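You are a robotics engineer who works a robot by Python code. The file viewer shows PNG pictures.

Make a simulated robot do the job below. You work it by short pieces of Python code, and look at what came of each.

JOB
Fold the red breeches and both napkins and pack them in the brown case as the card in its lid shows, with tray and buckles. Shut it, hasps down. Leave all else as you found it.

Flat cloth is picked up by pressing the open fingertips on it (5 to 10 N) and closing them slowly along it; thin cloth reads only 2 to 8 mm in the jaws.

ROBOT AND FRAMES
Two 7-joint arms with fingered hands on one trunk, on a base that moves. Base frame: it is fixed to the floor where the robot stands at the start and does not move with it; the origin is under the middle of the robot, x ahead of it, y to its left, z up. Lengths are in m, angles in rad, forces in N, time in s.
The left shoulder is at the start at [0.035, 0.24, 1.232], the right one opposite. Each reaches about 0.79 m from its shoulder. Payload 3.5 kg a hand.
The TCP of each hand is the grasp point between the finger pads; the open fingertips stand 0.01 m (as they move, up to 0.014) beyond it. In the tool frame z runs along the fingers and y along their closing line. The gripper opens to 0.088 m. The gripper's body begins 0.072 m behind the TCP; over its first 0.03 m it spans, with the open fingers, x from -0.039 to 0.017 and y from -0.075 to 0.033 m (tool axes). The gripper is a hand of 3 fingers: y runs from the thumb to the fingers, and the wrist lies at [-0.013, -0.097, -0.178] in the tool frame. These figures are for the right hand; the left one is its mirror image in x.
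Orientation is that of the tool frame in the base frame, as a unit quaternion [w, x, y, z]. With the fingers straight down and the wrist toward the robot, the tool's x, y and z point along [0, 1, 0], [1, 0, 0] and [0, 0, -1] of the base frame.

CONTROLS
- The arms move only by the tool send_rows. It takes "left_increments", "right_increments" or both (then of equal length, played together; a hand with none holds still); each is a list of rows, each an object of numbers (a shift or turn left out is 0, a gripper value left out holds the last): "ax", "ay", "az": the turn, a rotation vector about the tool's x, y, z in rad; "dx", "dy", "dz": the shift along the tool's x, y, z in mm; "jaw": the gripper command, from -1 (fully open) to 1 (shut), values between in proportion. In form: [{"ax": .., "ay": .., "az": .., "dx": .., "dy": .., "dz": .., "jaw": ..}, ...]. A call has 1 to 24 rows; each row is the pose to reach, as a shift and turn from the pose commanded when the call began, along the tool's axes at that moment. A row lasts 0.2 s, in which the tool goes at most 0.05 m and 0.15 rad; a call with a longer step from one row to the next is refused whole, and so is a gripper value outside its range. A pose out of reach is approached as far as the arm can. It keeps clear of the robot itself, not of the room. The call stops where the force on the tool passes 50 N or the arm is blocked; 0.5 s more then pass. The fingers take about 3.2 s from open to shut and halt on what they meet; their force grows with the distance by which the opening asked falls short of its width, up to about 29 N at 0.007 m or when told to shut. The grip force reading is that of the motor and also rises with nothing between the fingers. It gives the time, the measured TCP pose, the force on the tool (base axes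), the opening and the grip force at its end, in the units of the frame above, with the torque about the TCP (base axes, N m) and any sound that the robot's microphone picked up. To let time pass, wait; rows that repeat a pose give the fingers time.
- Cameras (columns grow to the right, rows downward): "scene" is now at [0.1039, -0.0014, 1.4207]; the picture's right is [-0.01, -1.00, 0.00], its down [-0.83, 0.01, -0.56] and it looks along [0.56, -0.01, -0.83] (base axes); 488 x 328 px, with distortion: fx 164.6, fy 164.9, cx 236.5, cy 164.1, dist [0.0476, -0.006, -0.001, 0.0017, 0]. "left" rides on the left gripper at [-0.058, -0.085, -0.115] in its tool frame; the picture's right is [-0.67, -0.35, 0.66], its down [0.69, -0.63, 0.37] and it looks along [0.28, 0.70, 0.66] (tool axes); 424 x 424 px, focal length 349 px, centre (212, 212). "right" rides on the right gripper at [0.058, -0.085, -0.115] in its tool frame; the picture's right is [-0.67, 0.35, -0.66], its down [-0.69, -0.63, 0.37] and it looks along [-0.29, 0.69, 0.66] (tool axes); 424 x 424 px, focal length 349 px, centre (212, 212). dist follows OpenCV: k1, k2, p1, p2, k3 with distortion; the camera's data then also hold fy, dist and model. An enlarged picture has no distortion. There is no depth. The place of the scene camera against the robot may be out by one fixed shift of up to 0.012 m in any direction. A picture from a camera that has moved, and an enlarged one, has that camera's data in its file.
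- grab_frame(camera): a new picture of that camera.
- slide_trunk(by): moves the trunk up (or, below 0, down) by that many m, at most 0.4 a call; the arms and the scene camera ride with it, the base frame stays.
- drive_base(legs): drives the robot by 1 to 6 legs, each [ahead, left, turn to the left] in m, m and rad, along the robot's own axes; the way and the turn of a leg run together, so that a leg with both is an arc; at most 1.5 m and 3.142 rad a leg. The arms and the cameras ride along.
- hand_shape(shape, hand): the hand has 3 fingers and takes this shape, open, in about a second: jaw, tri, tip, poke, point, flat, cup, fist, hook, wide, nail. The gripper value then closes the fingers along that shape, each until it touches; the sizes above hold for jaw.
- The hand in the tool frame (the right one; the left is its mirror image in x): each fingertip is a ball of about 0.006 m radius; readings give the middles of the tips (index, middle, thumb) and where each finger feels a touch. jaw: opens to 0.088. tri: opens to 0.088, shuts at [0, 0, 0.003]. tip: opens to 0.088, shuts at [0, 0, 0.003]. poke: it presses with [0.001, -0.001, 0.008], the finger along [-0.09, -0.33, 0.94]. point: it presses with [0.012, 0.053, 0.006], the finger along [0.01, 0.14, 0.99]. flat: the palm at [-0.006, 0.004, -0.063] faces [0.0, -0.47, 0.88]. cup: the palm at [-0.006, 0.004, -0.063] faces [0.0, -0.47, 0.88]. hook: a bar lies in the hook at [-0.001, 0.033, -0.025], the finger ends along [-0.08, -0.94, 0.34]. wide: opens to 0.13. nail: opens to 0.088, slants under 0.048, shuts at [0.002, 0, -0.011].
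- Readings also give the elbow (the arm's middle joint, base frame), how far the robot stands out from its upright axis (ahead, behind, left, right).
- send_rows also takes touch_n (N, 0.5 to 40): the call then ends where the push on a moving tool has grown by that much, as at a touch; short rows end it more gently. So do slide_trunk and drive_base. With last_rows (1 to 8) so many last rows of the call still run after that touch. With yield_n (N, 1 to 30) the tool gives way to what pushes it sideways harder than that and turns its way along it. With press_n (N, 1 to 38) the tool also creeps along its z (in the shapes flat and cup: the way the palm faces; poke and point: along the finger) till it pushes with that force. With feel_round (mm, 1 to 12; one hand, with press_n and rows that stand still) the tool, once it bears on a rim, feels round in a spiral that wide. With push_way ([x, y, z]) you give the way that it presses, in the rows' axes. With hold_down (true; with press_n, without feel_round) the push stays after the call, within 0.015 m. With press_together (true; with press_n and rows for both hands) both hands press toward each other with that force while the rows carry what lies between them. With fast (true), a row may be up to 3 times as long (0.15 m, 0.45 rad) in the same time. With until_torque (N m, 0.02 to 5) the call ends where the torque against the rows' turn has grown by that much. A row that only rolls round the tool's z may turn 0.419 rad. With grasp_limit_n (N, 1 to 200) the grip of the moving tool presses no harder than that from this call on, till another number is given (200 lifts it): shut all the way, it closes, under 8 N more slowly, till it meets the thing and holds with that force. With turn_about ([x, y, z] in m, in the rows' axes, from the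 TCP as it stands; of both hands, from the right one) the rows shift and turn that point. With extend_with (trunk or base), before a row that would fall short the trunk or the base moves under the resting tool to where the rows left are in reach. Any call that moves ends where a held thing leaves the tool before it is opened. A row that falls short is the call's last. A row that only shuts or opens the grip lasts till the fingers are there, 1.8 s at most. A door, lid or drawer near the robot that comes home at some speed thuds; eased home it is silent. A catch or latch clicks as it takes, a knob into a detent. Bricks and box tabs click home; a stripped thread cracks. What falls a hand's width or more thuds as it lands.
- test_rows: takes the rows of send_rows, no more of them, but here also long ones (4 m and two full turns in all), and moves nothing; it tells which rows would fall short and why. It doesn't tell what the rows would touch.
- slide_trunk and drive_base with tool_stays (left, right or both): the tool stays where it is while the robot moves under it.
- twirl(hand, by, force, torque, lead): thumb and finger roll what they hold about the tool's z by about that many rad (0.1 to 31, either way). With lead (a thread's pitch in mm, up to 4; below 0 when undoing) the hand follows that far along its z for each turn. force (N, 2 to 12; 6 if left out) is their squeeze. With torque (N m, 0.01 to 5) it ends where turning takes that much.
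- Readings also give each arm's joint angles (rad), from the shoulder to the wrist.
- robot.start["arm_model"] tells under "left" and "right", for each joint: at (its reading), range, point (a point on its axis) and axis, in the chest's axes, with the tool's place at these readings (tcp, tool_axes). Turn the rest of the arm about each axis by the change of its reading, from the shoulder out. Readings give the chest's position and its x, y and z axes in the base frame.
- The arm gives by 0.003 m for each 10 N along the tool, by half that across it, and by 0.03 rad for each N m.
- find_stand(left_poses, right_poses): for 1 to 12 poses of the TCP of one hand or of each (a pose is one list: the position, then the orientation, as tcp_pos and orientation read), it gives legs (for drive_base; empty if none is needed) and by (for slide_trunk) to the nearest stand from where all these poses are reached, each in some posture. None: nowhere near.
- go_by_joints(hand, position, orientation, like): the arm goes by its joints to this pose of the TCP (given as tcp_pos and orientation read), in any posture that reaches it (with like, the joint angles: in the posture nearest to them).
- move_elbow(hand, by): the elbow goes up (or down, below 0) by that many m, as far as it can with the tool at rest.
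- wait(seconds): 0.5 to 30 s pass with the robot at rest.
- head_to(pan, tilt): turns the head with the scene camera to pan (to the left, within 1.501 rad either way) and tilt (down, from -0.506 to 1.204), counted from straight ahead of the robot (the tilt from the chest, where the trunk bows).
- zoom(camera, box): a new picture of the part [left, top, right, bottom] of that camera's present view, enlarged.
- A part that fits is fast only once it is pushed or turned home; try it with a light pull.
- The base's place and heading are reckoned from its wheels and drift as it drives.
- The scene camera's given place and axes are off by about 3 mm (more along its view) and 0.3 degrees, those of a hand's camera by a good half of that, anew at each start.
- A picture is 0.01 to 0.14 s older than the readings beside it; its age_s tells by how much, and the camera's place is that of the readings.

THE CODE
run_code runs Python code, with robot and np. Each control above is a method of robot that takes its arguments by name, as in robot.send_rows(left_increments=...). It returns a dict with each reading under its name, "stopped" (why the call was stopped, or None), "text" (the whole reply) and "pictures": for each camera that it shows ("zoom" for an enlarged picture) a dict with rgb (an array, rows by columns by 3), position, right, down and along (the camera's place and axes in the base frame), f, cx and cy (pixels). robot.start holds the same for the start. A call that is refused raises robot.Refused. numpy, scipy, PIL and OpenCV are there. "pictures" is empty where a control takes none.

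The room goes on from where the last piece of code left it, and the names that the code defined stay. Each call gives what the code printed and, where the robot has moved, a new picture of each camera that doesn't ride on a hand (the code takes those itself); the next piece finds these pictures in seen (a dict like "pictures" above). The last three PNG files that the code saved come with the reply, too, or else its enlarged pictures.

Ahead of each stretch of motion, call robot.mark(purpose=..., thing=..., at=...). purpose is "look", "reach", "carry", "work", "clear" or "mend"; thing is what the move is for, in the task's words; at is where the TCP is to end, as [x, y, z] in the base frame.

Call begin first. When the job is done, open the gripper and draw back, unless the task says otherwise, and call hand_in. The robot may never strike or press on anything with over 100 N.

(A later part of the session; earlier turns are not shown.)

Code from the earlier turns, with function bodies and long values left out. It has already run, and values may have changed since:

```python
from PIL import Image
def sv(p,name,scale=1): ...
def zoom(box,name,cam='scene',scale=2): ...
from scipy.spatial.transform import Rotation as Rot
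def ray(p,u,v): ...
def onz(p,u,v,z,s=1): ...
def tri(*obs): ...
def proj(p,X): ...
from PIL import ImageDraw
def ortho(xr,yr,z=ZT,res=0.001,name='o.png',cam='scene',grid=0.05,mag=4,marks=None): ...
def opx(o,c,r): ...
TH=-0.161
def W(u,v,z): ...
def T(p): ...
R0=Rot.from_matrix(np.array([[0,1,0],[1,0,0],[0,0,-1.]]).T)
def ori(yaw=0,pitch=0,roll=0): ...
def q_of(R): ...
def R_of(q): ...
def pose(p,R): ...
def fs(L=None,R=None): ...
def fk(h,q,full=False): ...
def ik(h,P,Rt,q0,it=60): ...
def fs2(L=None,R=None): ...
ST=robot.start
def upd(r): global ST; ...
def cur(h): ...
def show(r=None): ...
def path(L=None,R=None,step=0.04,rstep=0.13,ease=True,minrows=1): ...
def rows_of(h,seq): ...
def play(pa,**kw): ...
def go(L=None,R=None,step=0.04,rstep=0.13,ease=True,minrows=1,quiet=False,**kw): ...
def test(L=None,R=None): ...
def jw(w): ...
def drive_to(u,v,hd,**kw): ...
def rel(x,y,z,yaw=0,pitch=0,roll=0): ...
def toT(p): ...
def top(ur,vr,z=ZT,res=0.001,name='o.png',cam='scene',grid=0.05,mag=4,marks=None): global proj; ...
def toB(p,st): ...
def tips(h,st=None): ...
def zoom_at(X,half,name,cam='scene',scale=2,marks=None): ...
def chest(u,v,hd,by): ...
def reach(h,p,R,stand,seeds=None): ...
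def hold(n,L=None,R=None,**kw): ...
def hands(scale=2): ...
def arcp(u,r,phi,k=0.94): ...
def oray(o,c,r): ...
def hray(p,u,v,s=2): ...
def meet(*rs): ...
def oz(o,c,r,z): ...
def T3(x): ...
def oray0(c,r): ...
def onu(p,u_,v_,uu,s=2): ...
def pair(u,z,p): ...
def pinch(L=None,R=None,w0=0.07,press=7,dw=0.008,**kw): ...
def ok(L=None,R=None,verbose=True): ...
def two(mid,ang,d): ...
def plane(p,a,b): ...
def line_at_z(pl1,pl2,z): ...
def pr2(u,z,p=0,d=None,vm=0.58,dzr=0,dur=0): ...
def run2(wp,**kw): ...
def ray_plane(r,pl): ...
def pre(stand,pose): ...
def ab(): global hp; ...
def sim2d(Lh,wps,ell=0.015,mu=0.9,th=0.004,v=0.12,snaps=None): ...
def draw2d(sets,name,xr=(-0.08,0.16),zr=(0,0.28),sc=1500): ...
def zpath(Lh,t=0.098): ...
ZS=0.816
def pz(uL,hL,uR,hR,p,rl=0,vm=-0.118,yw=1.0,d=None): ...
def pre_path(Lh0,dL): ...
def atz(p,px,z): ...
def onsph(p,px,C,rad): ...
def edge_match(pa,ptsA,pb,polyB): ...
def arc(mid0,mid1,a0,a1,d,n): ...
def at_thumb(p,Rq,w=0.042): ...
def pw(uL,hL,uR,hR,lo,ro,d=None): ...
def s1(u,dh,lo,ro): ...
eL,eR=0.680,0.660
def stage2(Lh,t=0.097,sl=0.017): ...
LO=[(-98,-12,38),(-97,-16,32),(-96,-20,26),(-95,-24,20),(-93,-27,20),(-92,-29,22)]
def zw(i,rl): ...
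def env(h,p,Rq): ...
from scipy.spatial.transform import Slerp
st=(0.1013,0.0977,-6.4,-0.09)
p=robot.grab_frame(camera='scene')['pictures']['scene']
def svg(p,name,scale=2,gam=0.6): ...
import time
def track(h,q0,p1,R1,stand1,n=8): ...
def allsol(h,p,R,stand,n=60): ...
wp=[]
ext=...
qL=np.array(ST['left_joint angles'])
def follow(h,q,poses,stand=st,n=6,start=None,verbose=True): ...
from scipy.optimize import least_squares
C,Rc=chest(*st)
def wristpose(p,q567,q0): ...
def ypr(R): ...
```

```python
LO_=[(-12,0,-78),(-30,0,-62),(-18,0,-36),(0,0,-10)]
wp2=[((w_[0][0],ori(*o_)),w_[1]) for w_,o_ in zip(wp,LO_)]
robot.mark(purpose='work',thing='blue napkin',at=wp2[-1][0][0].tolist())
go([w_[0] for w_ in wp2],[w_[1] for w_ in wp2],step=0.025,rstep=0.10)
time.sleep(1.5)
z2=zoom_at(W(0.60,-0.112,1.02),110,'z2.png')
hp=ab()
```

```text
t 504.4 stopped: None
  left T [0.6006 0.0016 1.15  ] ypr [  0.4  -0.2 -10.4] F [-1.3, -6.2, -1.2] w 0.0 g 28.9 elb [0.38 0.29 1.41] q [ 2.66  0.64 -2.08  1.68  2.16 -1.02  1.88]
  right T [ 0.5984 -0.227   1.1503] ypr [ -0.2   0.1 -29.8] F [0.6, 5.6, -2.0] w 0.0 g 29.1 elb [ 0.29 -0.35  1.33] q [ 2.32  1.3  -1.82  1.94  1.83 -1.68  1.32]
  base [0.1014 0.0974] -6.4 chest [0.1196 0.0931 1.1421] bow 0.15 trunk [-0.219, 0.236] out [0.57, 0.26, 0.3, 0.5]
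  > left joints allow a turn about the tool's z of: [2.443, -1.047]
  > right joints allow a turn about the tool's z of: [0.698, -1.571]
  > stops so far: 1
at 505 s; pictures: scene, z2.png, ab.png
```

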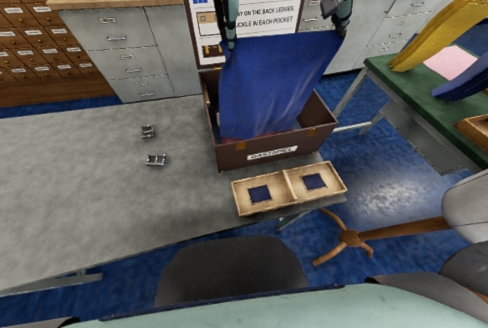

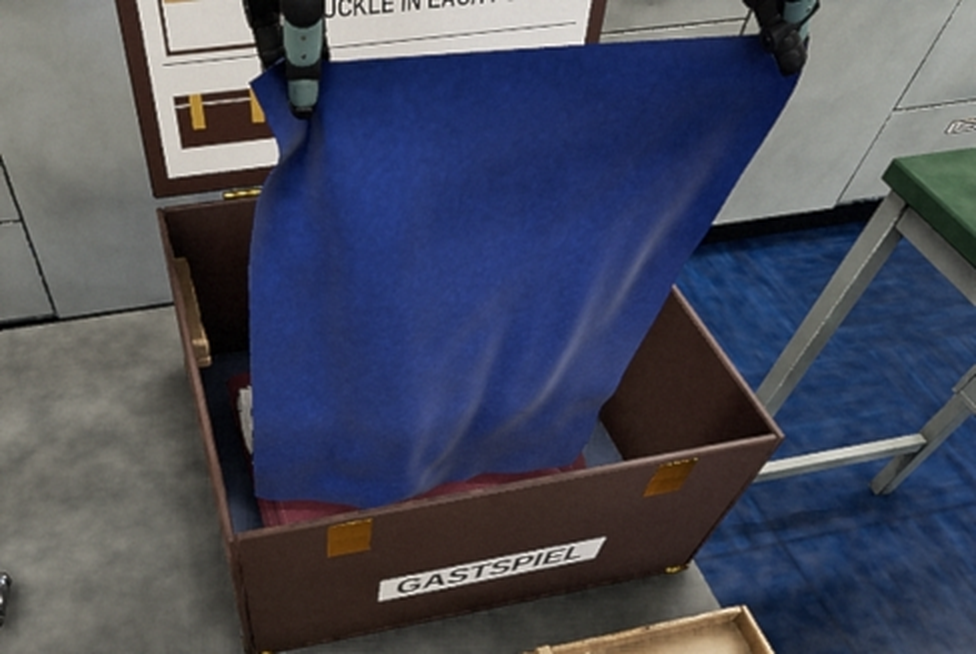

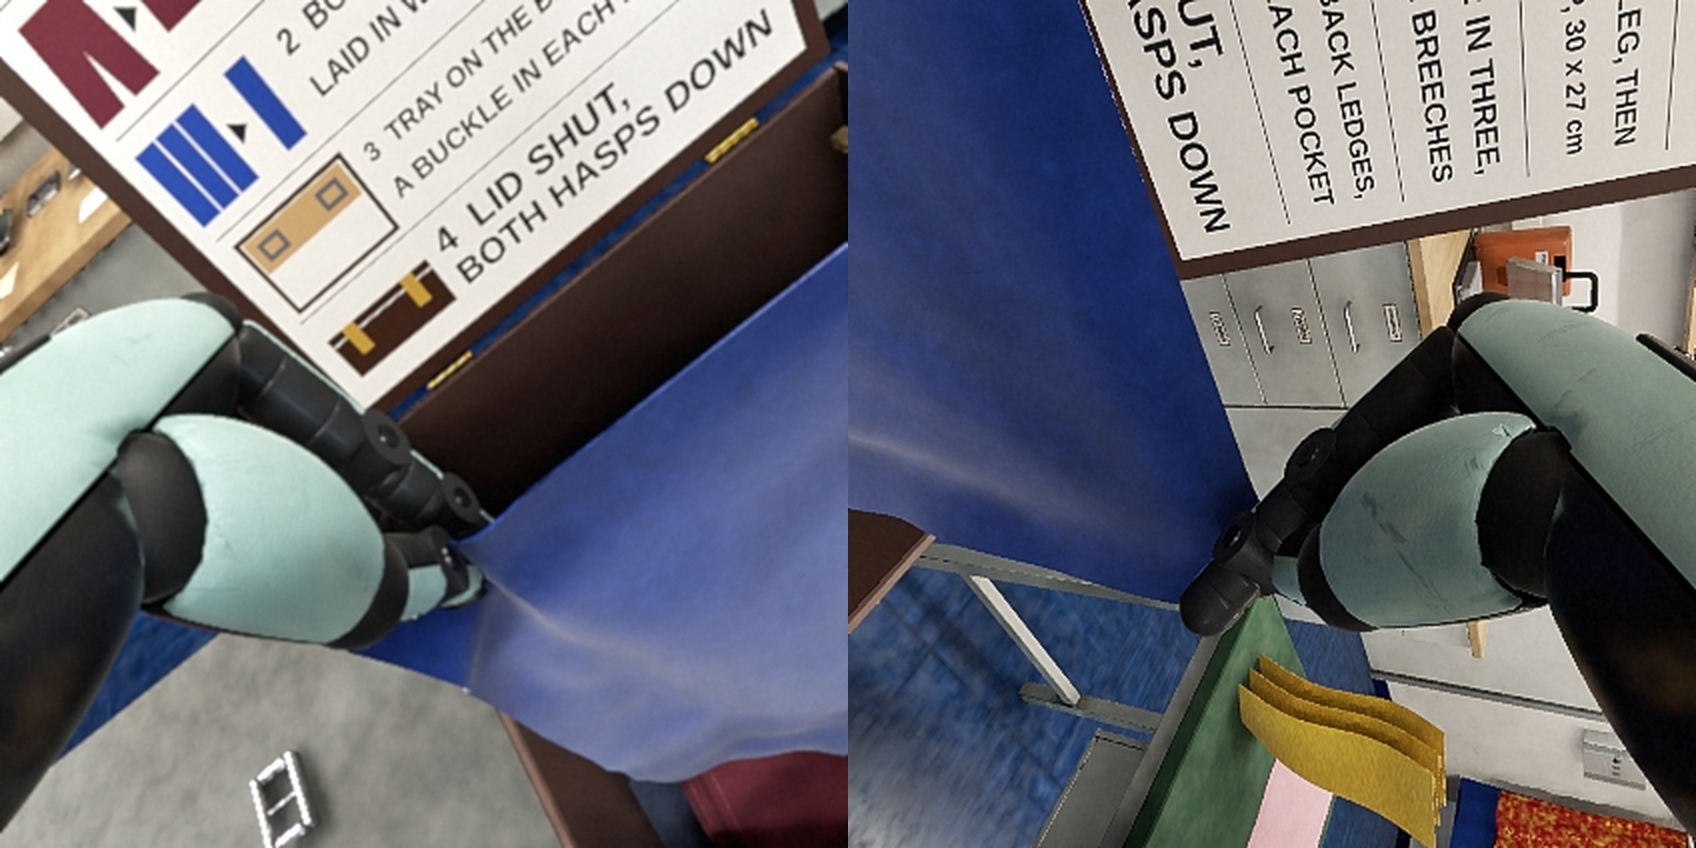

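```python
for n_,px in[('bl',(255,497)),('bm',(380,503)),('bm2',(480,475)),('br',(583,456)),('tl',(250,80)),('tm',(500,48))]:
    o_,d_=hray(z2,*px);print(n_,[(o_+d_*(u-o_[0])/d_[0]).round(3).tolist() for u in(0.58,0.60,0.62)])
for n_,px in[('FL',(227,541)),('FR',(783,437)),('BL',(158,209))]:
    print(n_,atz(z2,px,0.952))
tp=top((0.5,0.9),(-0.35,0.15),z=0.816,name='o.png')
z3=zoom_at(W(0.60,-0.112,0.89),60,'z3.png');svg(z3,'z3.png')
```

```text
bl [[0.58, 0.046, 0.916], [0.6, 0.045, 0.892], [0.62, 0.043, 0.868]]
bm [[0.58, -0.044, 0.888], [0.6, -0.051, 0.862], [0.62, -0.058, 0.835]]
bm2 [[0.58, -0.118, 0.902], [0.6, -0.129, 0.876], [0.62, -0.141, 0.851]]
br [[0.58, -0.197, 0.905], [0.6, -0.213, 0.879], [0.62, -0.229, 0.854]]
tl [[0.58, 0.03, 1.169], [0.6, 0.027, 1.16], [0.62, 0.025, 1.151]]
tm [[0.58, -0.073, 1.173], [0.6, -0.082, 1.164], [0.62, -0.091, 1.155]]
FL [0.521 0.07  0.952]
FR [ 0.532 -0.304  0.952]
BL [0.864 0.078 0.952]
at 505 s; pictures: o.png, z3.png
```

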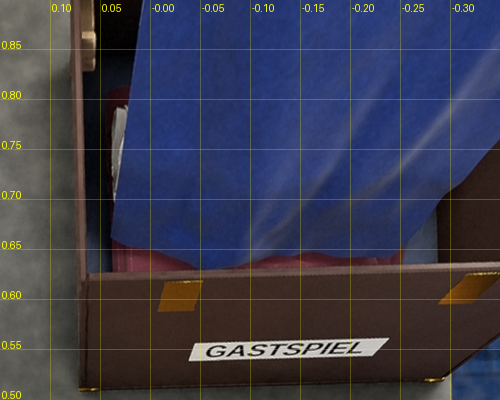

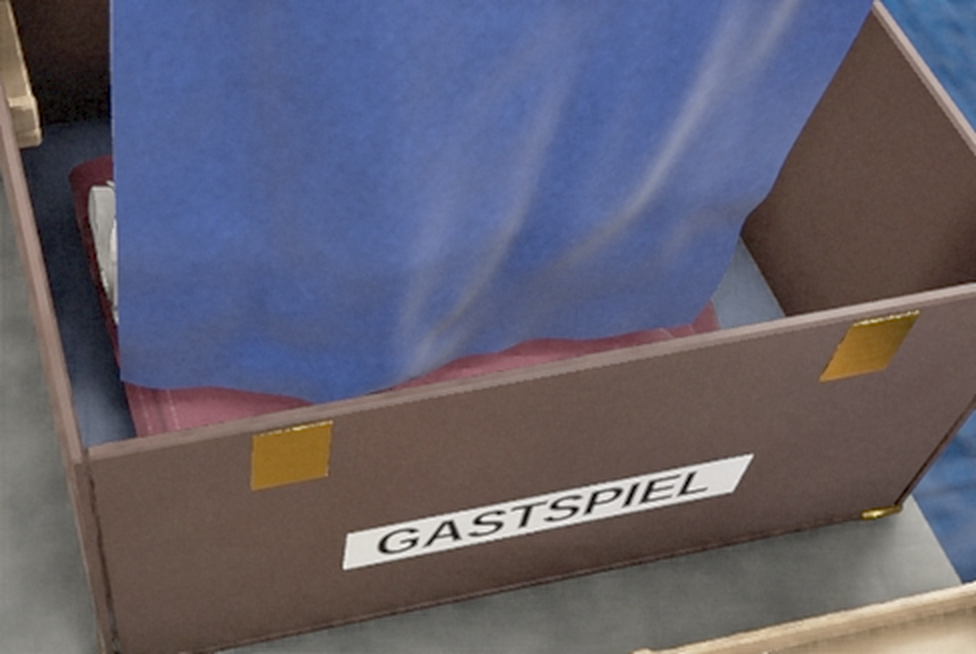

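```python
o=edge_match(hp['left'],[(650,782),(700,770),(760,757),(800,750),(845,757)],z3,[(122,380),(165,389),(215,386),(270,394),(315,404),(380,390),(440,368),(500,350),(520,340),(590,340),(670,330),(700,315)])
for px in[(441,261),(582,250),(433,224),(566,210)]: print('white',atz(p,px,0.822))
print(eL,eR,LO)
for pit in(-22,-35,-42):
    for h,rl in(('left',0),('right',-12),('right',-25)):
        print(pit,h,rl,env(h,W(0.565,0.0 if h=='left' else -0.227,0.897),ori(0,pit,rl)))
```

```text
(650, 782) (array([0.6065, 0.0428, 0.8842]), [0.0001, 0.0001])
(700, 770) (array([0.6   , 0.0185, 0.8814]), [0.0001, 0.0001])
(760, 757) (array([ 0.5915, -0.009 ,  0.8823]), [0.0001, 0.0001])
(800, 750) (array([ 0.5861, -0.026 ,  0.8793]), [0.0, 0.0])
(845, 757) (array([ 0.5728, -0.0402,  0.8935]), [0.0001, 0.0001])
white [0.687 0.036 0.822]
white [ 0.659 -0.246  0.822]
white [0.79  0.036 0.822]
white [ 0.775 -0.253  0.822]
0.68 0.66 [(-98, -12, 38), (-97, -16, 32), (-96, -20, 26), (-95, -24, 20), (-93, -27, 20), (-92, -29, 22)]
-22 left 0 {'cam': ([0.529, -0.058, 1.036], 0.022), 'body1': ([0.522, 0.039, 0.992], 0), 'body2': ([0.522, -0.017, 0.992], 0), 'flange': ([0.548, 0.013, 1.039], 0.042), 'wrist': ([0.542, 0.013, 1.098], 0.05), 'thumb': ([0.536, 0.0, 0.958], 0)}
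-22 right -12 {'cam': ([0.529, -0.142, 1.02], 0.022), 'body1': ([0.522, -0.245, 0.998], 0), 'body2': ([0.522, -0.191, 0.986], 0), 'flange': ([0.548, -0.21, 1.038], 0.042), 'wrist': ([0.542, -0.198, 1.097], 0.05), 'thumb': ([0.536, -0.214, 0.956], 0)}
-22 right -25 {'cam': ([0.529, -0.116, 0.998], 0.022), 'body1': ([0.522, -0.222, 0.999], 0), 'body2': ([0.522, -0.172, 0.976], 0), 'flange': ([0.548, -0.179, 1.031], 0.042), 'wrist': ([0.542, -0.154, 1.085], 0.05), 'thumb': ([0.536, -0.202, 0.952], 0)}
-35 left 0 {'cam': ([0.561, -0.058, 1.04], 0.022), 'body1': ([0.545, 0.039, 0.999], 0), 'body2': ([0.545, -0.017, 0.999], 0), 'flange': ([0.58, 0.013, 1.039], 0.042), 'wrist': ([0.588, 0.013, 1.098], 0.05), 'thumb': ([0.55, -0.0, 0.962], 0)}
-35 right -12 {'cam': ([0.561, -0.14, 1.025], 0.022), 'body1': ([0.545, -0.244, 1.005], 0), 'body2': ([0.545, -0.189, 0.993], 0), 'flange': ([0.58, -0.21, 1.039], 0.042), 'wrist': ([0.588, -0.198, 1.097], 0.05), 'thumb': ([0.55, -0.213, 0.961], 0)}
-35 right -25 {'cam': ([0.561, -0.114, 1.002], 0.022), 'body1': ([0.545, -0.219, 1.006], 0), 'body2': ([0.545, -0.168, 0.982], 0), 'flange': ([0.58, -0.179, 1.031], 0.042), 'wrist': ([0.588, -0.154, 1.085], 0.05), 'thumb': ([0.55, -0.199, 0.956], 0)}
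-42 left 0 {'cam': ([0.579, -0.058, 1.039], 0.022), 'body1': ([0.557, 0.039, 1.001], 0), 'body2': ([0.557, -0.017, 1.001], 0), 'flange': ([0.597, 0.013, 1.036], 0.042), 'wrist': ([0.612, 0.013, 1.094], 0.05), 'thumb': ([0.558, -0.0, 0.964], 0)}
-42 right -12 {'cam': ([0.579, -0.141, 1.024], 0.022), 'body1': ([0.557, -0.244, 1.006], 0), 'body2': ([0.557, -0.189, 0.995], 0), 'flange': ([0.597, -0.211, 1.036], 0.042), 'wrist': ([0.612, -0.199, 1.093], 0.05), 'thumb': ([0.558, -0.213, 0.962], 0)}
-42 right -25 {'cam': ([0.579, -0.114, 1.002], 0.022), 'body1': ([0.557, -0.218, 1.008], 0), 'body2': ([0.557, -0.168, 0.984], 0), 'flange': ([0.597, -0.18, 1.028], 0.042), 'wrist': ([0.612, -0.155, 1.081], 0.05), 'thumb': ([0.558, -0.199, 0.958], 0)}
at 505 s; pictures: none, as the robot has not moved
```

```python
LL=LR=0.269;dw=0.226;VMz=-0.113
S1=[(0.028,0.269+0.065,0),(-0.003,0.269+0.014,-3),(0.020,0.269-0.004,0),(0.057,0.269-0.017,5),(0.10,0.269-0.056,10),(0.13,0.269-0.108,14)]
S2=[(0.109,0.152,8),(0.062,0.150,-6),(0.019,0.134,-24),(-0.006,0.083,-34),(0.034,0.046,-33),(0.068,0.022,-31)]
print(stage2(0.269,0.096))
t0=time.time()
outs={ell:sim2d(0.269,S1+S2,ell=ell) for ell in(0.014,0.02)}
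print(time.time()-t0)
im=Image.new('RGB',(1400,700),'white');d=ImageDraw.Draw(im)
for k,(ell,out) in enumerate(outs.items()):
    for i,x in enumerate(out[3:]):
        pts=[(150+k*700+a*3000,690-b*3000) for a,b in x];d.line(pts,fill=(255-25*i,0,25*i),width=3 if i==len(out)-4 else 1)
    for a in(0,0.096): d.line([(150+k*700+a*3000,0),(150+k*700+a*3000,700)],fill=(0,200,0))
    x=out[-1];print(ell,x[-1].round(3),x[:,0].min().round(3),x[:,0].max().round(3))
im.save('sim.png')
```

```text
[(0.108, 0.15300000000000002, 8), (0.061, 0.15100000000000002, 0), (0.018000000000000002, np.float64(0.13509996299037247), -12), (-0.01, 0.08300000000000002, -22), (0.038500000000000006, 0.046200000000000005, -27), (0.069, 0.021, -28)]
1.9922361373901367
0.014 [-0.003  0.002] -0.003 0.09
0.02 [-0.009  0.002] -0.009 0.089
at 505 s; pictures: sim.png
```

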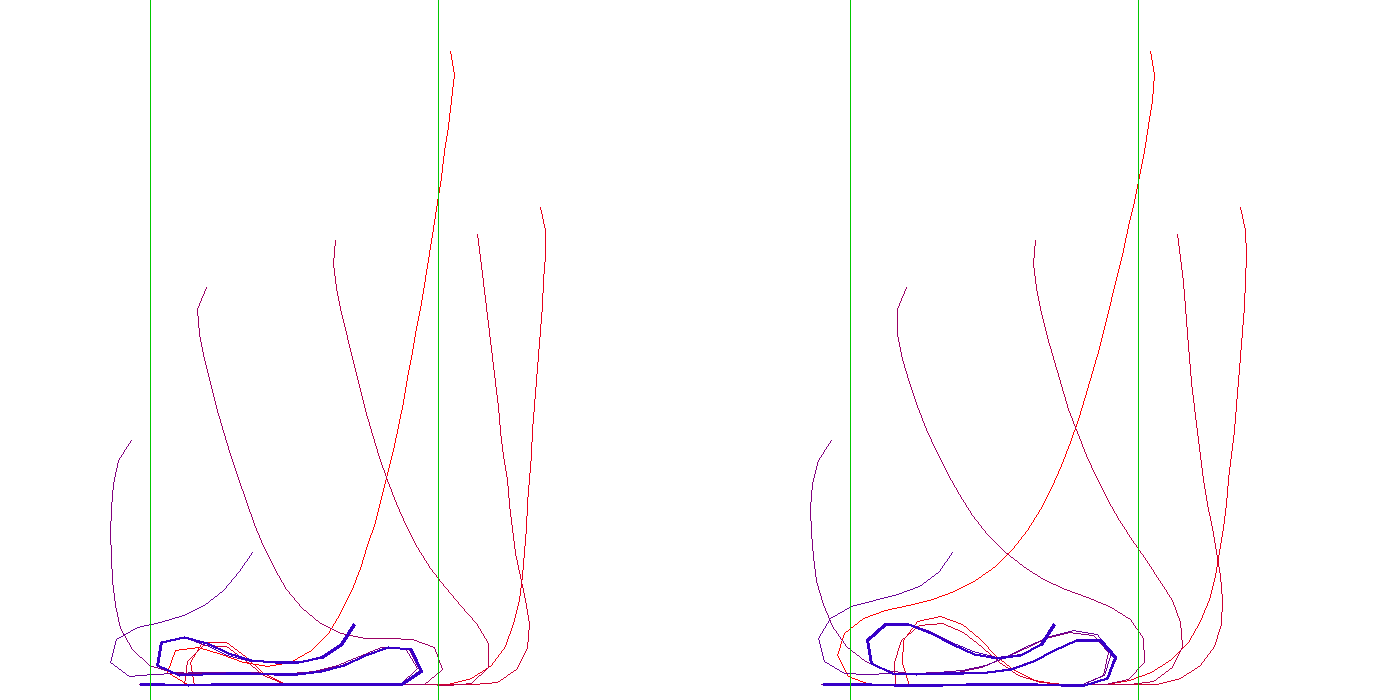

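```python
e=0.572
def bw(u,h,pit,rl=-5,rr=-18,du=0.0): return pw(e+u+0.004+du,h,e+u-0.002+du,h,(0,pit,rl),(0,pit,rr))
A1=[bw(0.003,0.269+0.014,-3,-8,-26),bw(0.025,0.269-0.004,0,-7,-24),bw(0.060,0.269-0.017,5,-6,-22),bw(0.10,0.269-0.056,10,-5,-20),bw(0.13,0.269-0.108,14)]
A2=[bw(*x) for x in S2]
print(ok([w_[0] for w_ in A1+A2],[w_[1] for w_ in A1+A2]))
follow('right',np.array(ST['right_joint angles']),[w_[1] for w_ in A1+A2]);follow('left',np.array(ST['left_joint angles']),[w_[0] for w_ in A1+A2]);
```

```text
True
[ 0.575 -0.226  1.099] [ 2.25  1.34 -1.85  2.04  1.78 -1.61  1.39] err 0.0002 elb [ 0.29 -0.36  1.31]
[ 0.597 -0.226  1.081] [ 2.17  1.33 -1.83  2.01  1.66 -1.5   1.38] err 0.0001 elb [ 0.3  -0.36  1.3 ]
[ 0.632 -0.226  1.068] [ 2.09  1.3  -1.81  1.94  1.5  -1.36  1.35] err 0.0002 elb [ 0.31 -0.36  1.29]
[ 0.672 -0.226  1.029] [ 1.95  1.24 -1.8   1.85  1.27 -1.19  1.38] err 0.0003 elb [ 0.33 -0.36  1.26]
[ 0.702 -0.226  0.977] [ 1.8   1.17 -1.79  1.76  1.02 -1.04  1.47] err 0.0004 elb [ 0.35 -0.35  1.23]
[ 0.681 -0.226  0.968] [ 1.83  1.17 -1.82  1.78  1.16 -1.1   1.44] err 0.0001 elb [ 0.35 -0.35  1.23]
[ 0.634 -0.226  0.966] [ 1.92  1.18 -1.86  1.81  1.52 -1.26  1.35] err 0.0003 elb [ 0.35 -0.35  1.25]
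[ 0.591 -0.226  0.95 ] [ 1.95  1.11 -1.92  1.72  1.91 -1.44  1.28] err 0.0005 elb [ 0.36 -0.33  1.25]
[ 0.566 -0.226  0.899] [ 1.86  1.03 -1.96  1.65  2.01 -1.46  1.27] err 0.0002 elb [ 0.38 -0.32  1.23]
[ 0.606 -0.226  0.862] [ 1.76  0.9  -1.93  1.42  1.97 -1.4   1.17] err 0.0004 elb [ 0.4 -0.3  1.2]
[ 0.64  -0.226  0.838] [ 1.68  0.8  -1.9   1.23  1.94 -1.35  1.07] err 0.0003 elb [ 0.42 -0.28  1.17]
[ 0.577 -0.     1.099] [ 2.63  0.57 -2.09  1.74  2.11 -0.97  1.95] err 0.0002 elb [0.38 0.28 1.4 ]
[ 0.599 -0.     1.081] [ 2.6   0.52 -2.14  1.71  2.01 -0.93  1.99] err 0.0001 elb [0.39 0.26 1.39]
[ 0.634 -0.     1.068] [ 2.56  0.46 -2.2   1.65  1.88 -0.89  2.05] err 0.0002 elb [0.4  0.25 1.38]
[0.674 0.    1.029] [ 2.47  0.36 -2.27  1.56  1.69 -0.84  2.17] err 0.0003 elb [0.42 0.22 1.35]
[0.704 0.    0.977] [ 2.35  0.27 -2.35  1.47  1.47 -0.8   2.36] err 0.0004 elb [0.44 0.2  1.31]
[ 0.683 -0.     0.968] [ 2.35  0.29 -2.31  1.5   1.58 -0.78  2.24] err 0.0002 elb [0.44 0.21 1.31]
[0.636 0.    0.966] [ 2.33  0.39 -2.19  1.53  1.91 -0.83  1.93] err 0.0000 elb [0.45 0.24 1.32]
[ 0.593 -0.     0.95 ] [ 2.19  0.45 -2.03  1.46  2.27 -1.01  1.64] err 0.0000 elb [0.47 0.26 1.29]
[0.568 0.    0.899] [ 2.05  0.41 -2.    1.4   2.36 -1.05  1.55] err 0.0003 elb [0.48 0.26 1.24]
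[ 0.608 -0.     0.862] [ 1.92  0.34 -1.99  1.17  2.35 -1.07  1.43] err 0.0005 elb [0.49 0.25 1.2 ]
[0.642 0.    0.838] [ 1.83  0.27 -1.98  0.96  2.35 -1.1   1.34] err 0.0005 elb [0.49 0.23 1.16]
at 505 s; pictures: scene
```

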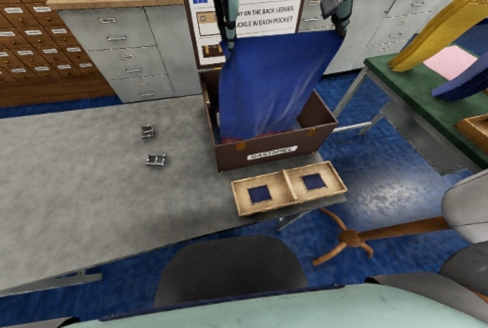

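```python
robot.mark(purpose='work',thing='blue napkin',at=A1[-1][0][0].tolist())
go([w_[0] for w_ in A1],[w_[1] for w_ in A1],step=0.016,rstep=0.08)
time.sleep(0.5)
z2=zoom_at(W(0.66,-0.112,0.88),70,'z2.png');svg(z2,'z2.png',2,0.7)
tp=top((0.5,0.9),(-0.35,0.15),z=0.818,name='o.png',res=0.0006)
hp=ab()
```

```text
t 508.8 stopped: None
  left T [7.050e-01 4.000e-04 9.772e-01] ypr [-0.5 14.2 -4.8] F [-1.2, -2.6, 0.0] w 0.0 g 29.2 elb [0.46 0.23 1.3 ] q [ 2.27  0.38 -2.18  1.52  1.4  -0.98  2.36]
  right T [ 0.7017 -0.227   0.9766] ypr [  0.1  13.8 -18. ] F [1.7, 3.2, -2.6] w 0.0 g 28.9 elb [ 0.35 -0.36  1.23] q [ 1.79  1.18 -1.76  1.79  1.03 -1.08  1.48]
  base [0.1014 0.0974] -6.4 chest [0.1214 0.0932 1.1405] bow 0.153 trunk [-0.219, 0.236] out [0.66, 0.26, 0.3, 0.5]
  > left joints allow a turn about the tool's z of: [2.443, -0.698]
  > right joints allow a turn about the tool's z of: [0.873, -0.524]
  > stops so far: 1
at 509 s; pictures: scene, z2.png, o.png, ab.png
```

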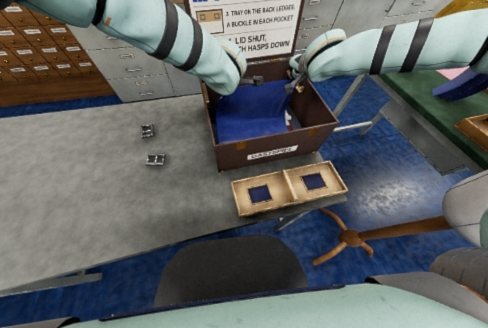

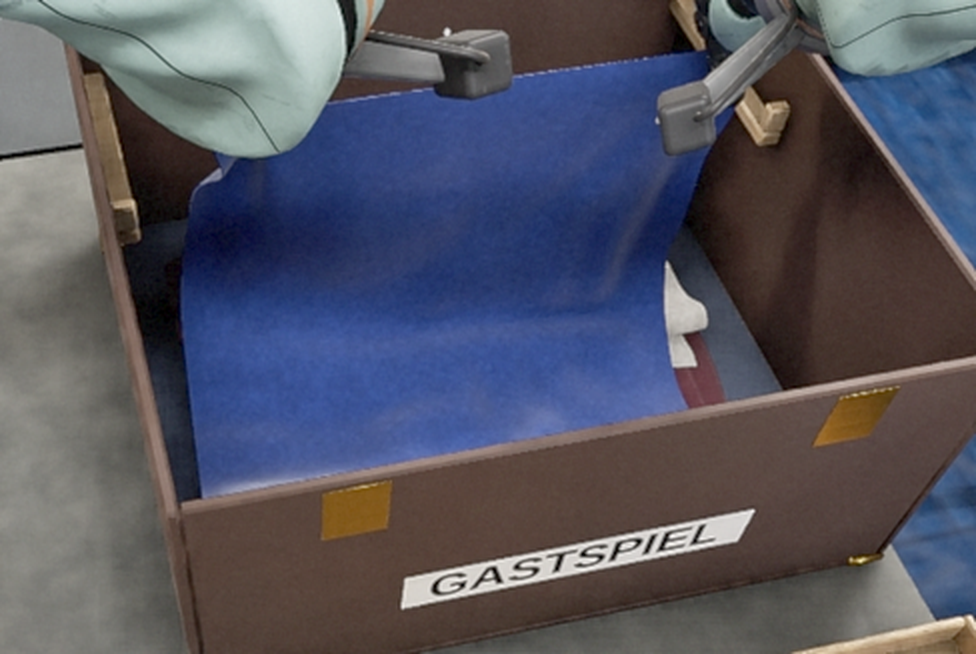

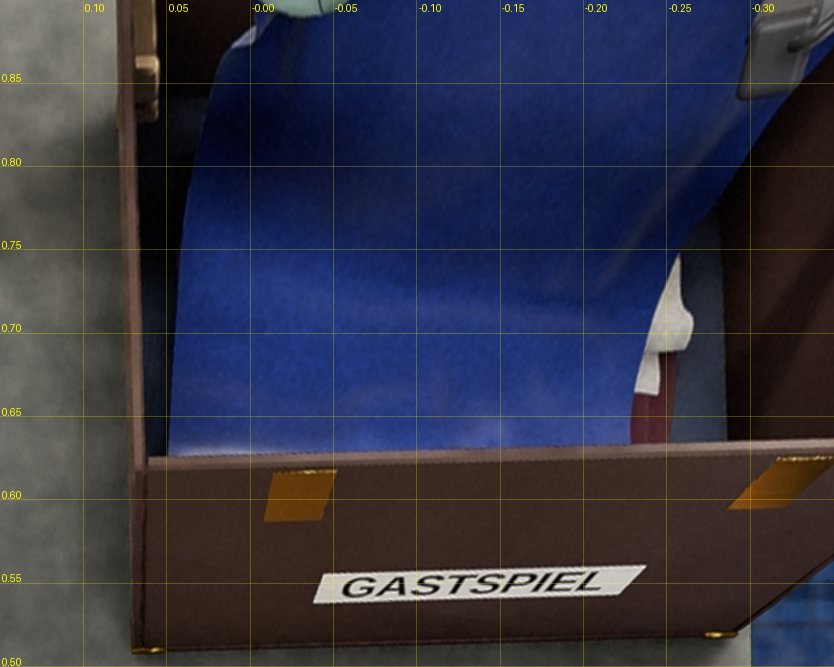

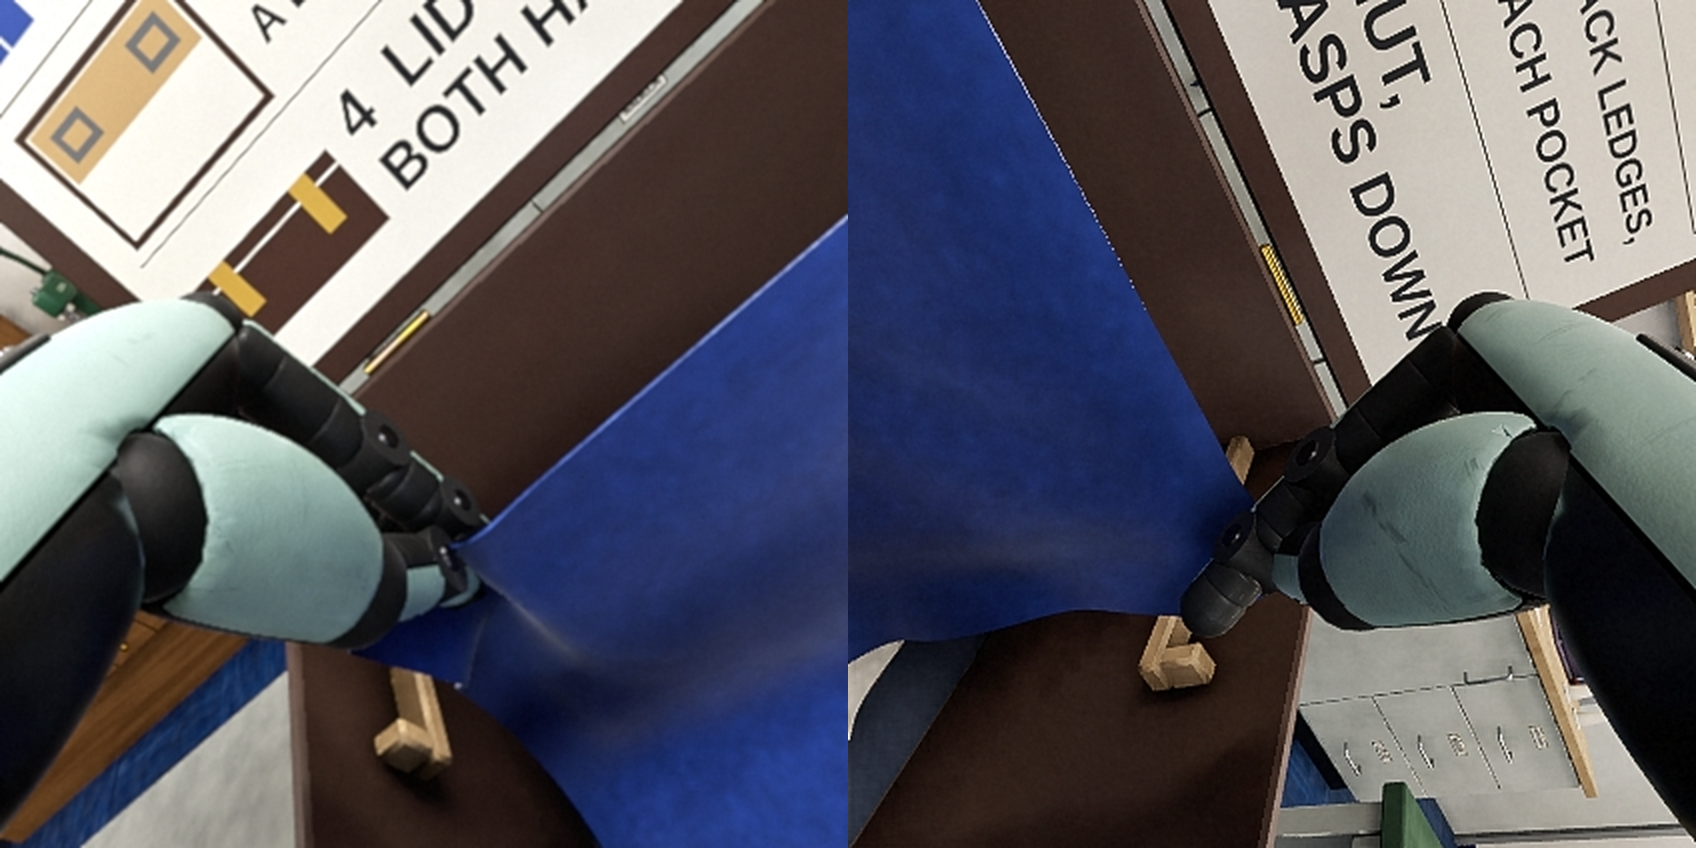

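```python
B1=[bw(0.109,0.152,0),bw(0.066,0.150,-20)]
robot.mark(purpose='work',thing='blue napkin',at=B1[-1][0][0].tolist())
go([w_[0] for w_ in B1],[w_[1] for w_ in B1],step=0.016,rstep=0.09)
tl=top((0.5,0.75),(-0.33,0.1),z=0.825,name='tl.png',res=0.0005,cam='left',mag=2)
tr=top((0.5,0.75),(-0.33,0.1),z=0.825,name='tr.png',res=0.0005,cam='right',mag=2)
hp=ab()
```

```text
t 511.5 stopped: None
  left T [ 6.390e-01 -3.000e-04  9.653e-01] ypr [  0.2 -19.9  -5.1] F [-0.5, -4.4, -0.9] w 0.0 g 29.1 elb [0.48 0.27 1.27] q [ 2.12  0.48 -1.93  1.36  2.17 -1.13  1.66]
  right T [ 0.6375 -0.2263  0.9648] ypr [ -0.1 -20.  -17.8] F [0.4, 2.6, -1.3] w 0.0 g 29.2 elb [ 0.38 -0.33  1.25] q [ 1.93  1.06 -1.86  1.59  1.88 -1.43  1.21]
  base [0.1014 0.0973] -6.4 chest [0.1208 0.0931 1.1413] bow 0.152 trunk [-0.219, 0.236] out [0.63, 0.26, 0.3, 0.47]
  > left joints allow a turn about the tool's z of: [1.92, -1.047]
  > right joints allow a turn about the tool's z of: [1.745, -1.571]
  > stops so far: 1
at 512 s; pictures: scene, tl.png, tr.png, ab.png
```

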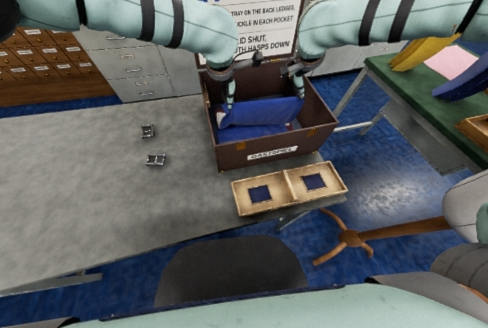

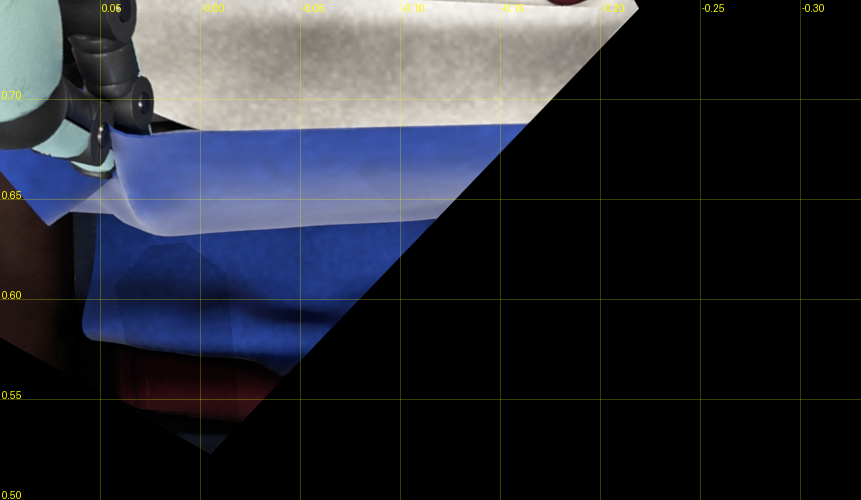

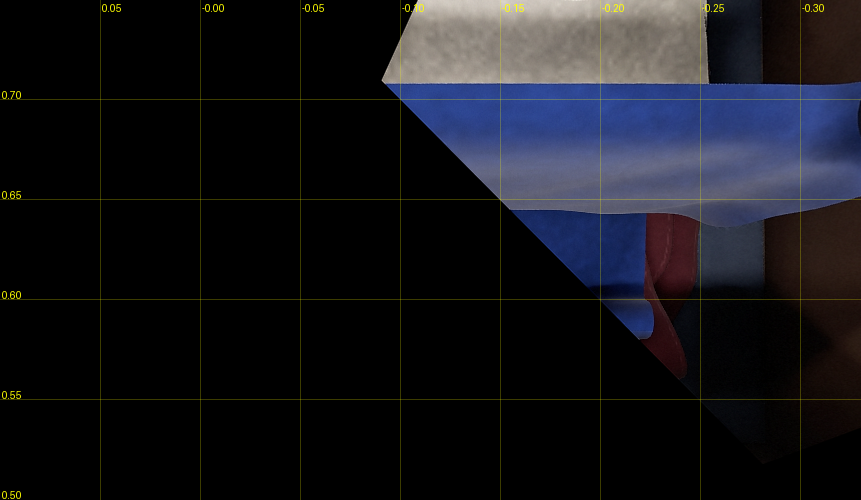

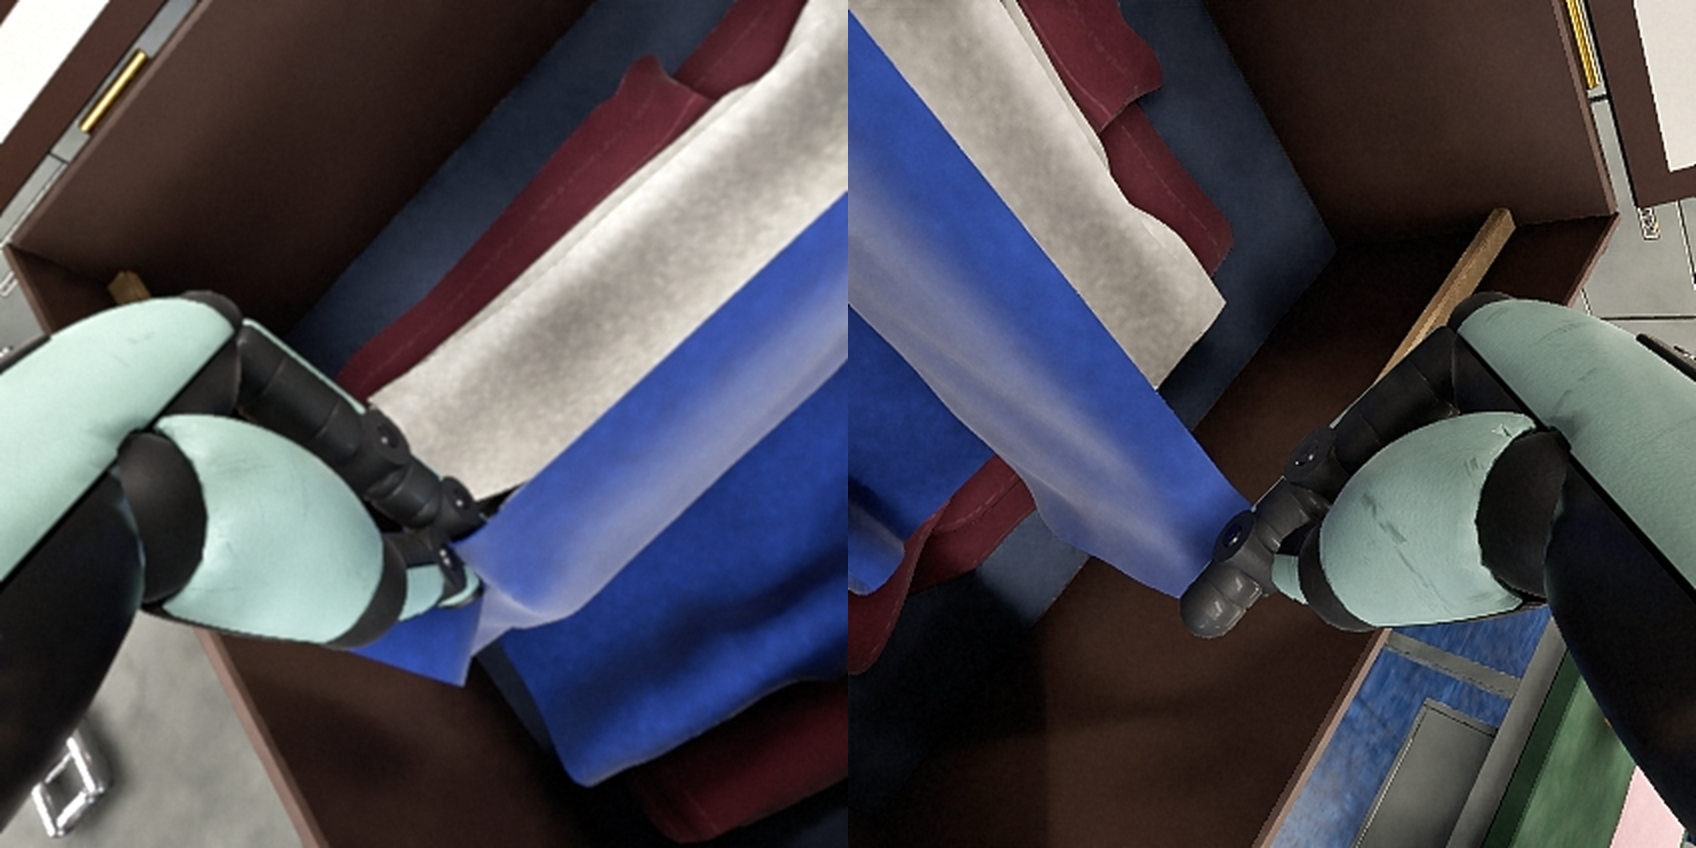

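```python
zl=robot.zoom(camera='left',box=[244,244,424,424])['pictures']['zoom'];svg(zl,'zl.png',2,0.45)
zr=robot.zoom(camera='right',box=[0,210,140,350])['pictures']['zoom'];svg(zr,'zr.png',2,0.4)
z2=zoom_at(W(0.66,-0.112,0.86),60,'z2.png');svg(z2,'z2.png',2,0.6)
print(T(np.array(zl['position'])),T(np.array(zr['position'])))
```

```text
[ 0.5998 -0.0464  1.1082] [ 0.5979 -0.1283  1.0779]
at 512 s; pictures: zl.png, zr.png, z2.png
```

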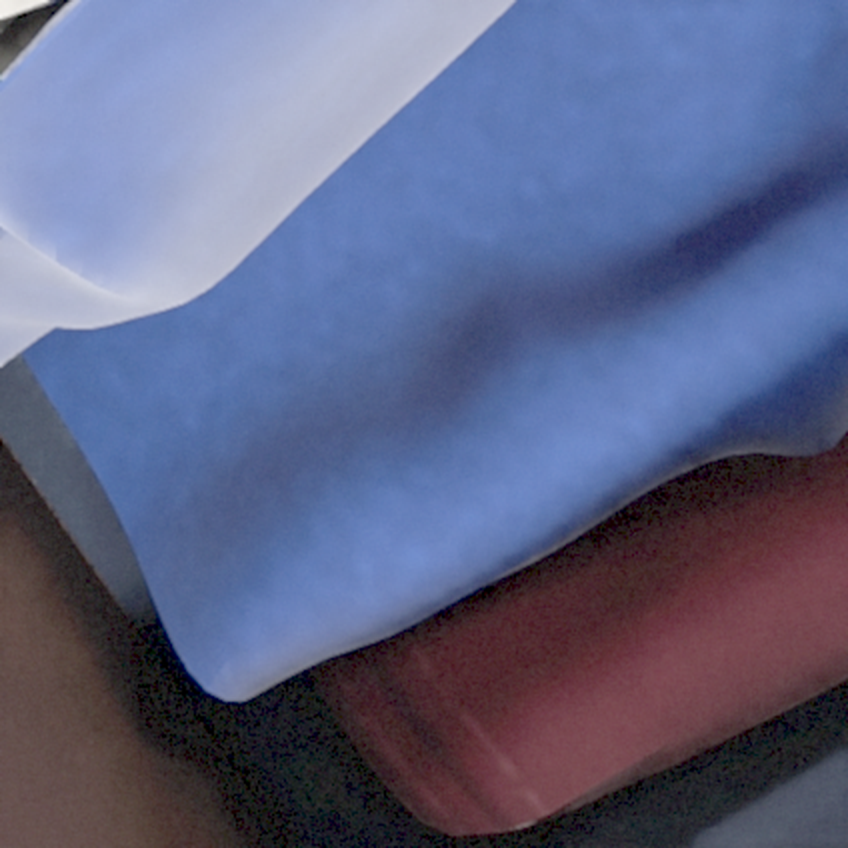

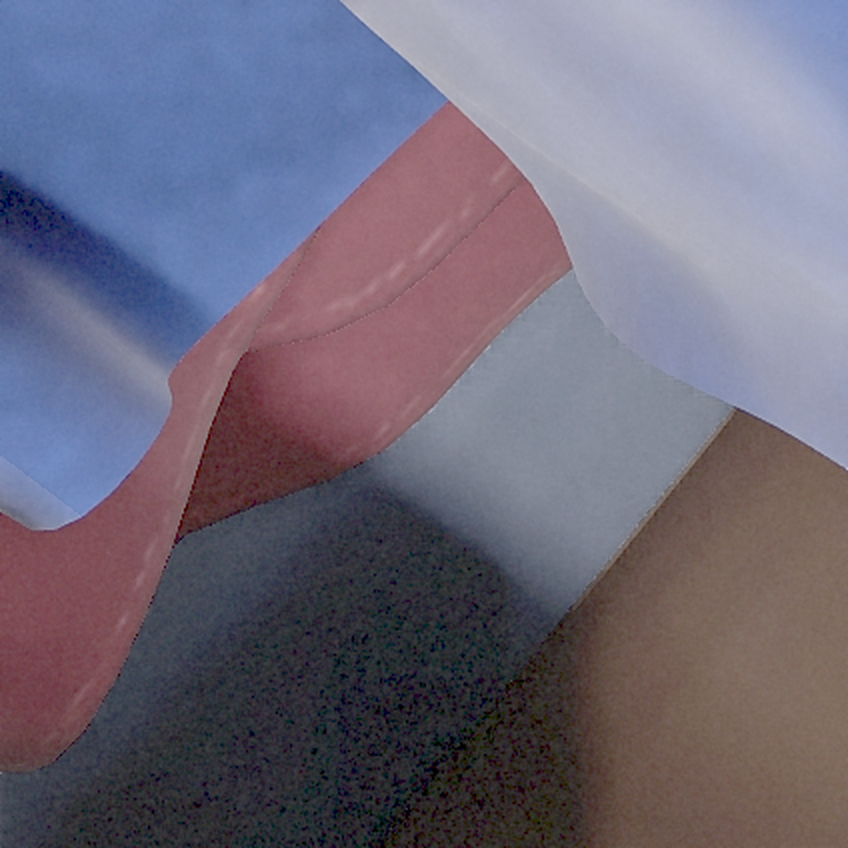

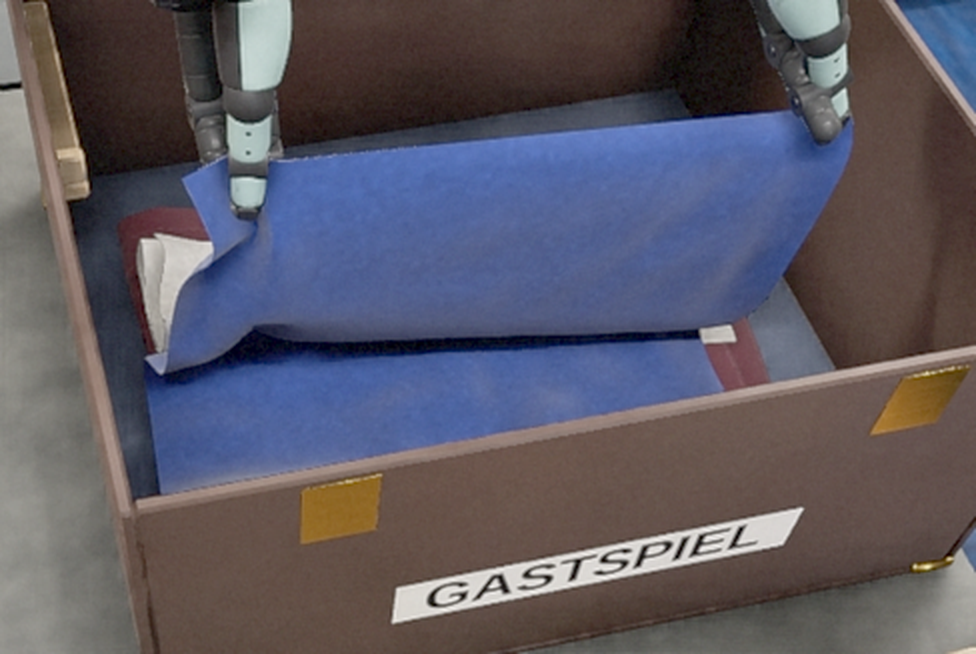

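```python
for vv in([-0.240,-0.238,-0.236,-0.234,-0.232],[-0.25,-0.248,-0.245,-0.24,-0.236]):
    P=[]
    for px,v_ in zip([(851,135),(820,205),(790,265),(770,295),(735,320)],vv):
        o_,d_=hray(z2,*px);P.append(o_+d_*(v_-o_[1])/d_[1])
    P=np.array(P);print(P.round(3),np.linalg.norm(np.diff(P,axis=0),axis=1).sum())
print(atz(z2,(700,333),0.82),atz(z2,(724,390),0.82))
o=edge_match(hp['right'],[(1180-848,597),(1130-848,578),(1060-848,540),(1030-848,485)],z2,[(851,135),(820,205),(790,265),(770,295),(735,320)])
x=sim2d(0.269,S1+[(0.109,0.152,0),(0.066,0.150,-20)],ell=0.018)[-1];print((x+[0.572,0.816]).round(3)[::2])
```

```text
[[ 0.64  -0.24   0.96 ]
 [ 0.638 -0.238  0.927]
 [ 0.638 -0.236  0.894]
 [ 0.64  -0.234  0.875]
 [ 0.654 -0.232  0.845]] 0.11883801291633295
[[ 0.653 -0.25   0.948]
 [ 0.65  -0.248  0.914]
 [ 0.649 -0.245  0.882]
 [ 0.647 -0.24   0.866]
 [ 0.659 -0.236  0.838]] 0.11374843618949915
[ 0.67  -0.227  0.82 ] [ 0.633 -0.226  0.82 ]
(332, 597) (array([ 0.6252, -0.2281,  0.9542]), [0.0, 0.0])
(282, 578) (array([ 0.6241, -0.227 ,  0.9356]), [0.0001, 0.0001])
(212, 540) (array([ 0.6247, -0.2244,  0.9021]), [0.0001, 0.0001])
(182, 485) (array([ 0.6357, -0.2215,  0.8692]), [0.0, 0.0])
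[[0.638 0.966]
 [0.635 0.95 ]
 [0.638 0.934]
 [0.641 0.918]
 [0.646 0.902]
 [0.651 0.886]
 [0.658 0.872]
 [0.668 0.859]
 [0.677 0.846]
 [0.683 0.831]
 [0.675 0.819]
 [0.659 0.818]
 [0.643 0.818]
 [0.628 0.818]
 [0.612 0.818]
 [0.596 0.818]
 [0.58  0.818]
 [0.564 0.818]]
at 512 s; pictures: none, as the robot has not moved
```

```python
def bw2(u,h,pit,vm,rl,rr):
    return (W(e+u+0.002,vm+0.113,ZS+h),ori(0,pit,rl)),(W(e+u,vm-0.113,ZS+h),ori(0,pit,rr))
B2=[bw2(0.019,0.136,-27,-0.107,-2,-16),bw2(-0.005,0.088,-35,-0.102,2,-14)]
B3=[bw2(0.034,0.052,-34,-0.101,3,-14),bw2(0.068,0.027,-32,-0.101,3,-14)]
if ok([w_[0] for w_ in B2+B3],[w_[1] for w_ in B2+B3]):
    robot.mark(purpose='work',thing='blue napkin',at=B3[-1][0][0].tolist())
    go([w_[0] for w_ in B2+B3[:1]],[w_[1] for w_ in B2+B3[:1]],step=0.014,rstep=0.08)
    z2=zoom_at(W(0.64,-0.112,0.86),60,'z2.png');svg(z2,'z2.png',2,0.6)
    hp=ab()
```

```text
t 515.0 stopped: None
  left T [0.6078 0.012  0.8687] ypr [ -0.1 -34.3   3. ] F [-1.6, -2.1, -0.2] w 0.0 g 29.4 elb [0.49 0.24 1.2 ] q [ 1.92  0.32 -1.94  1.14  2.36 -1.3   1.53]
  right T [ 0.6063 -0.2145  0.8686] ypr [ -0.1 -34.1 -14.3] F [0.6, 2.5, 0.4] w 0.0 g 29.1 elb [ 0.4  -0.31  1.2 ] q [ 1.76  0.92 -1.9   1.45  2.02 -1.4   1.16]
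  base [0.1014 0.0974] -6.4 chest [0.1209 0.0932 1.1415] bow 0.152 trunk [-0.219, 0.236] out [0.61, 0.26, 0.3, 0.45]
  > left joints allow a turn about the tool's z of: [1.745, -0.698]
  > right joints allow a turn about the tool's z of: [1.571, -1.571]
  > stops so far: 1
at 515 s; pictures: scene, z2.png, ab.png
```

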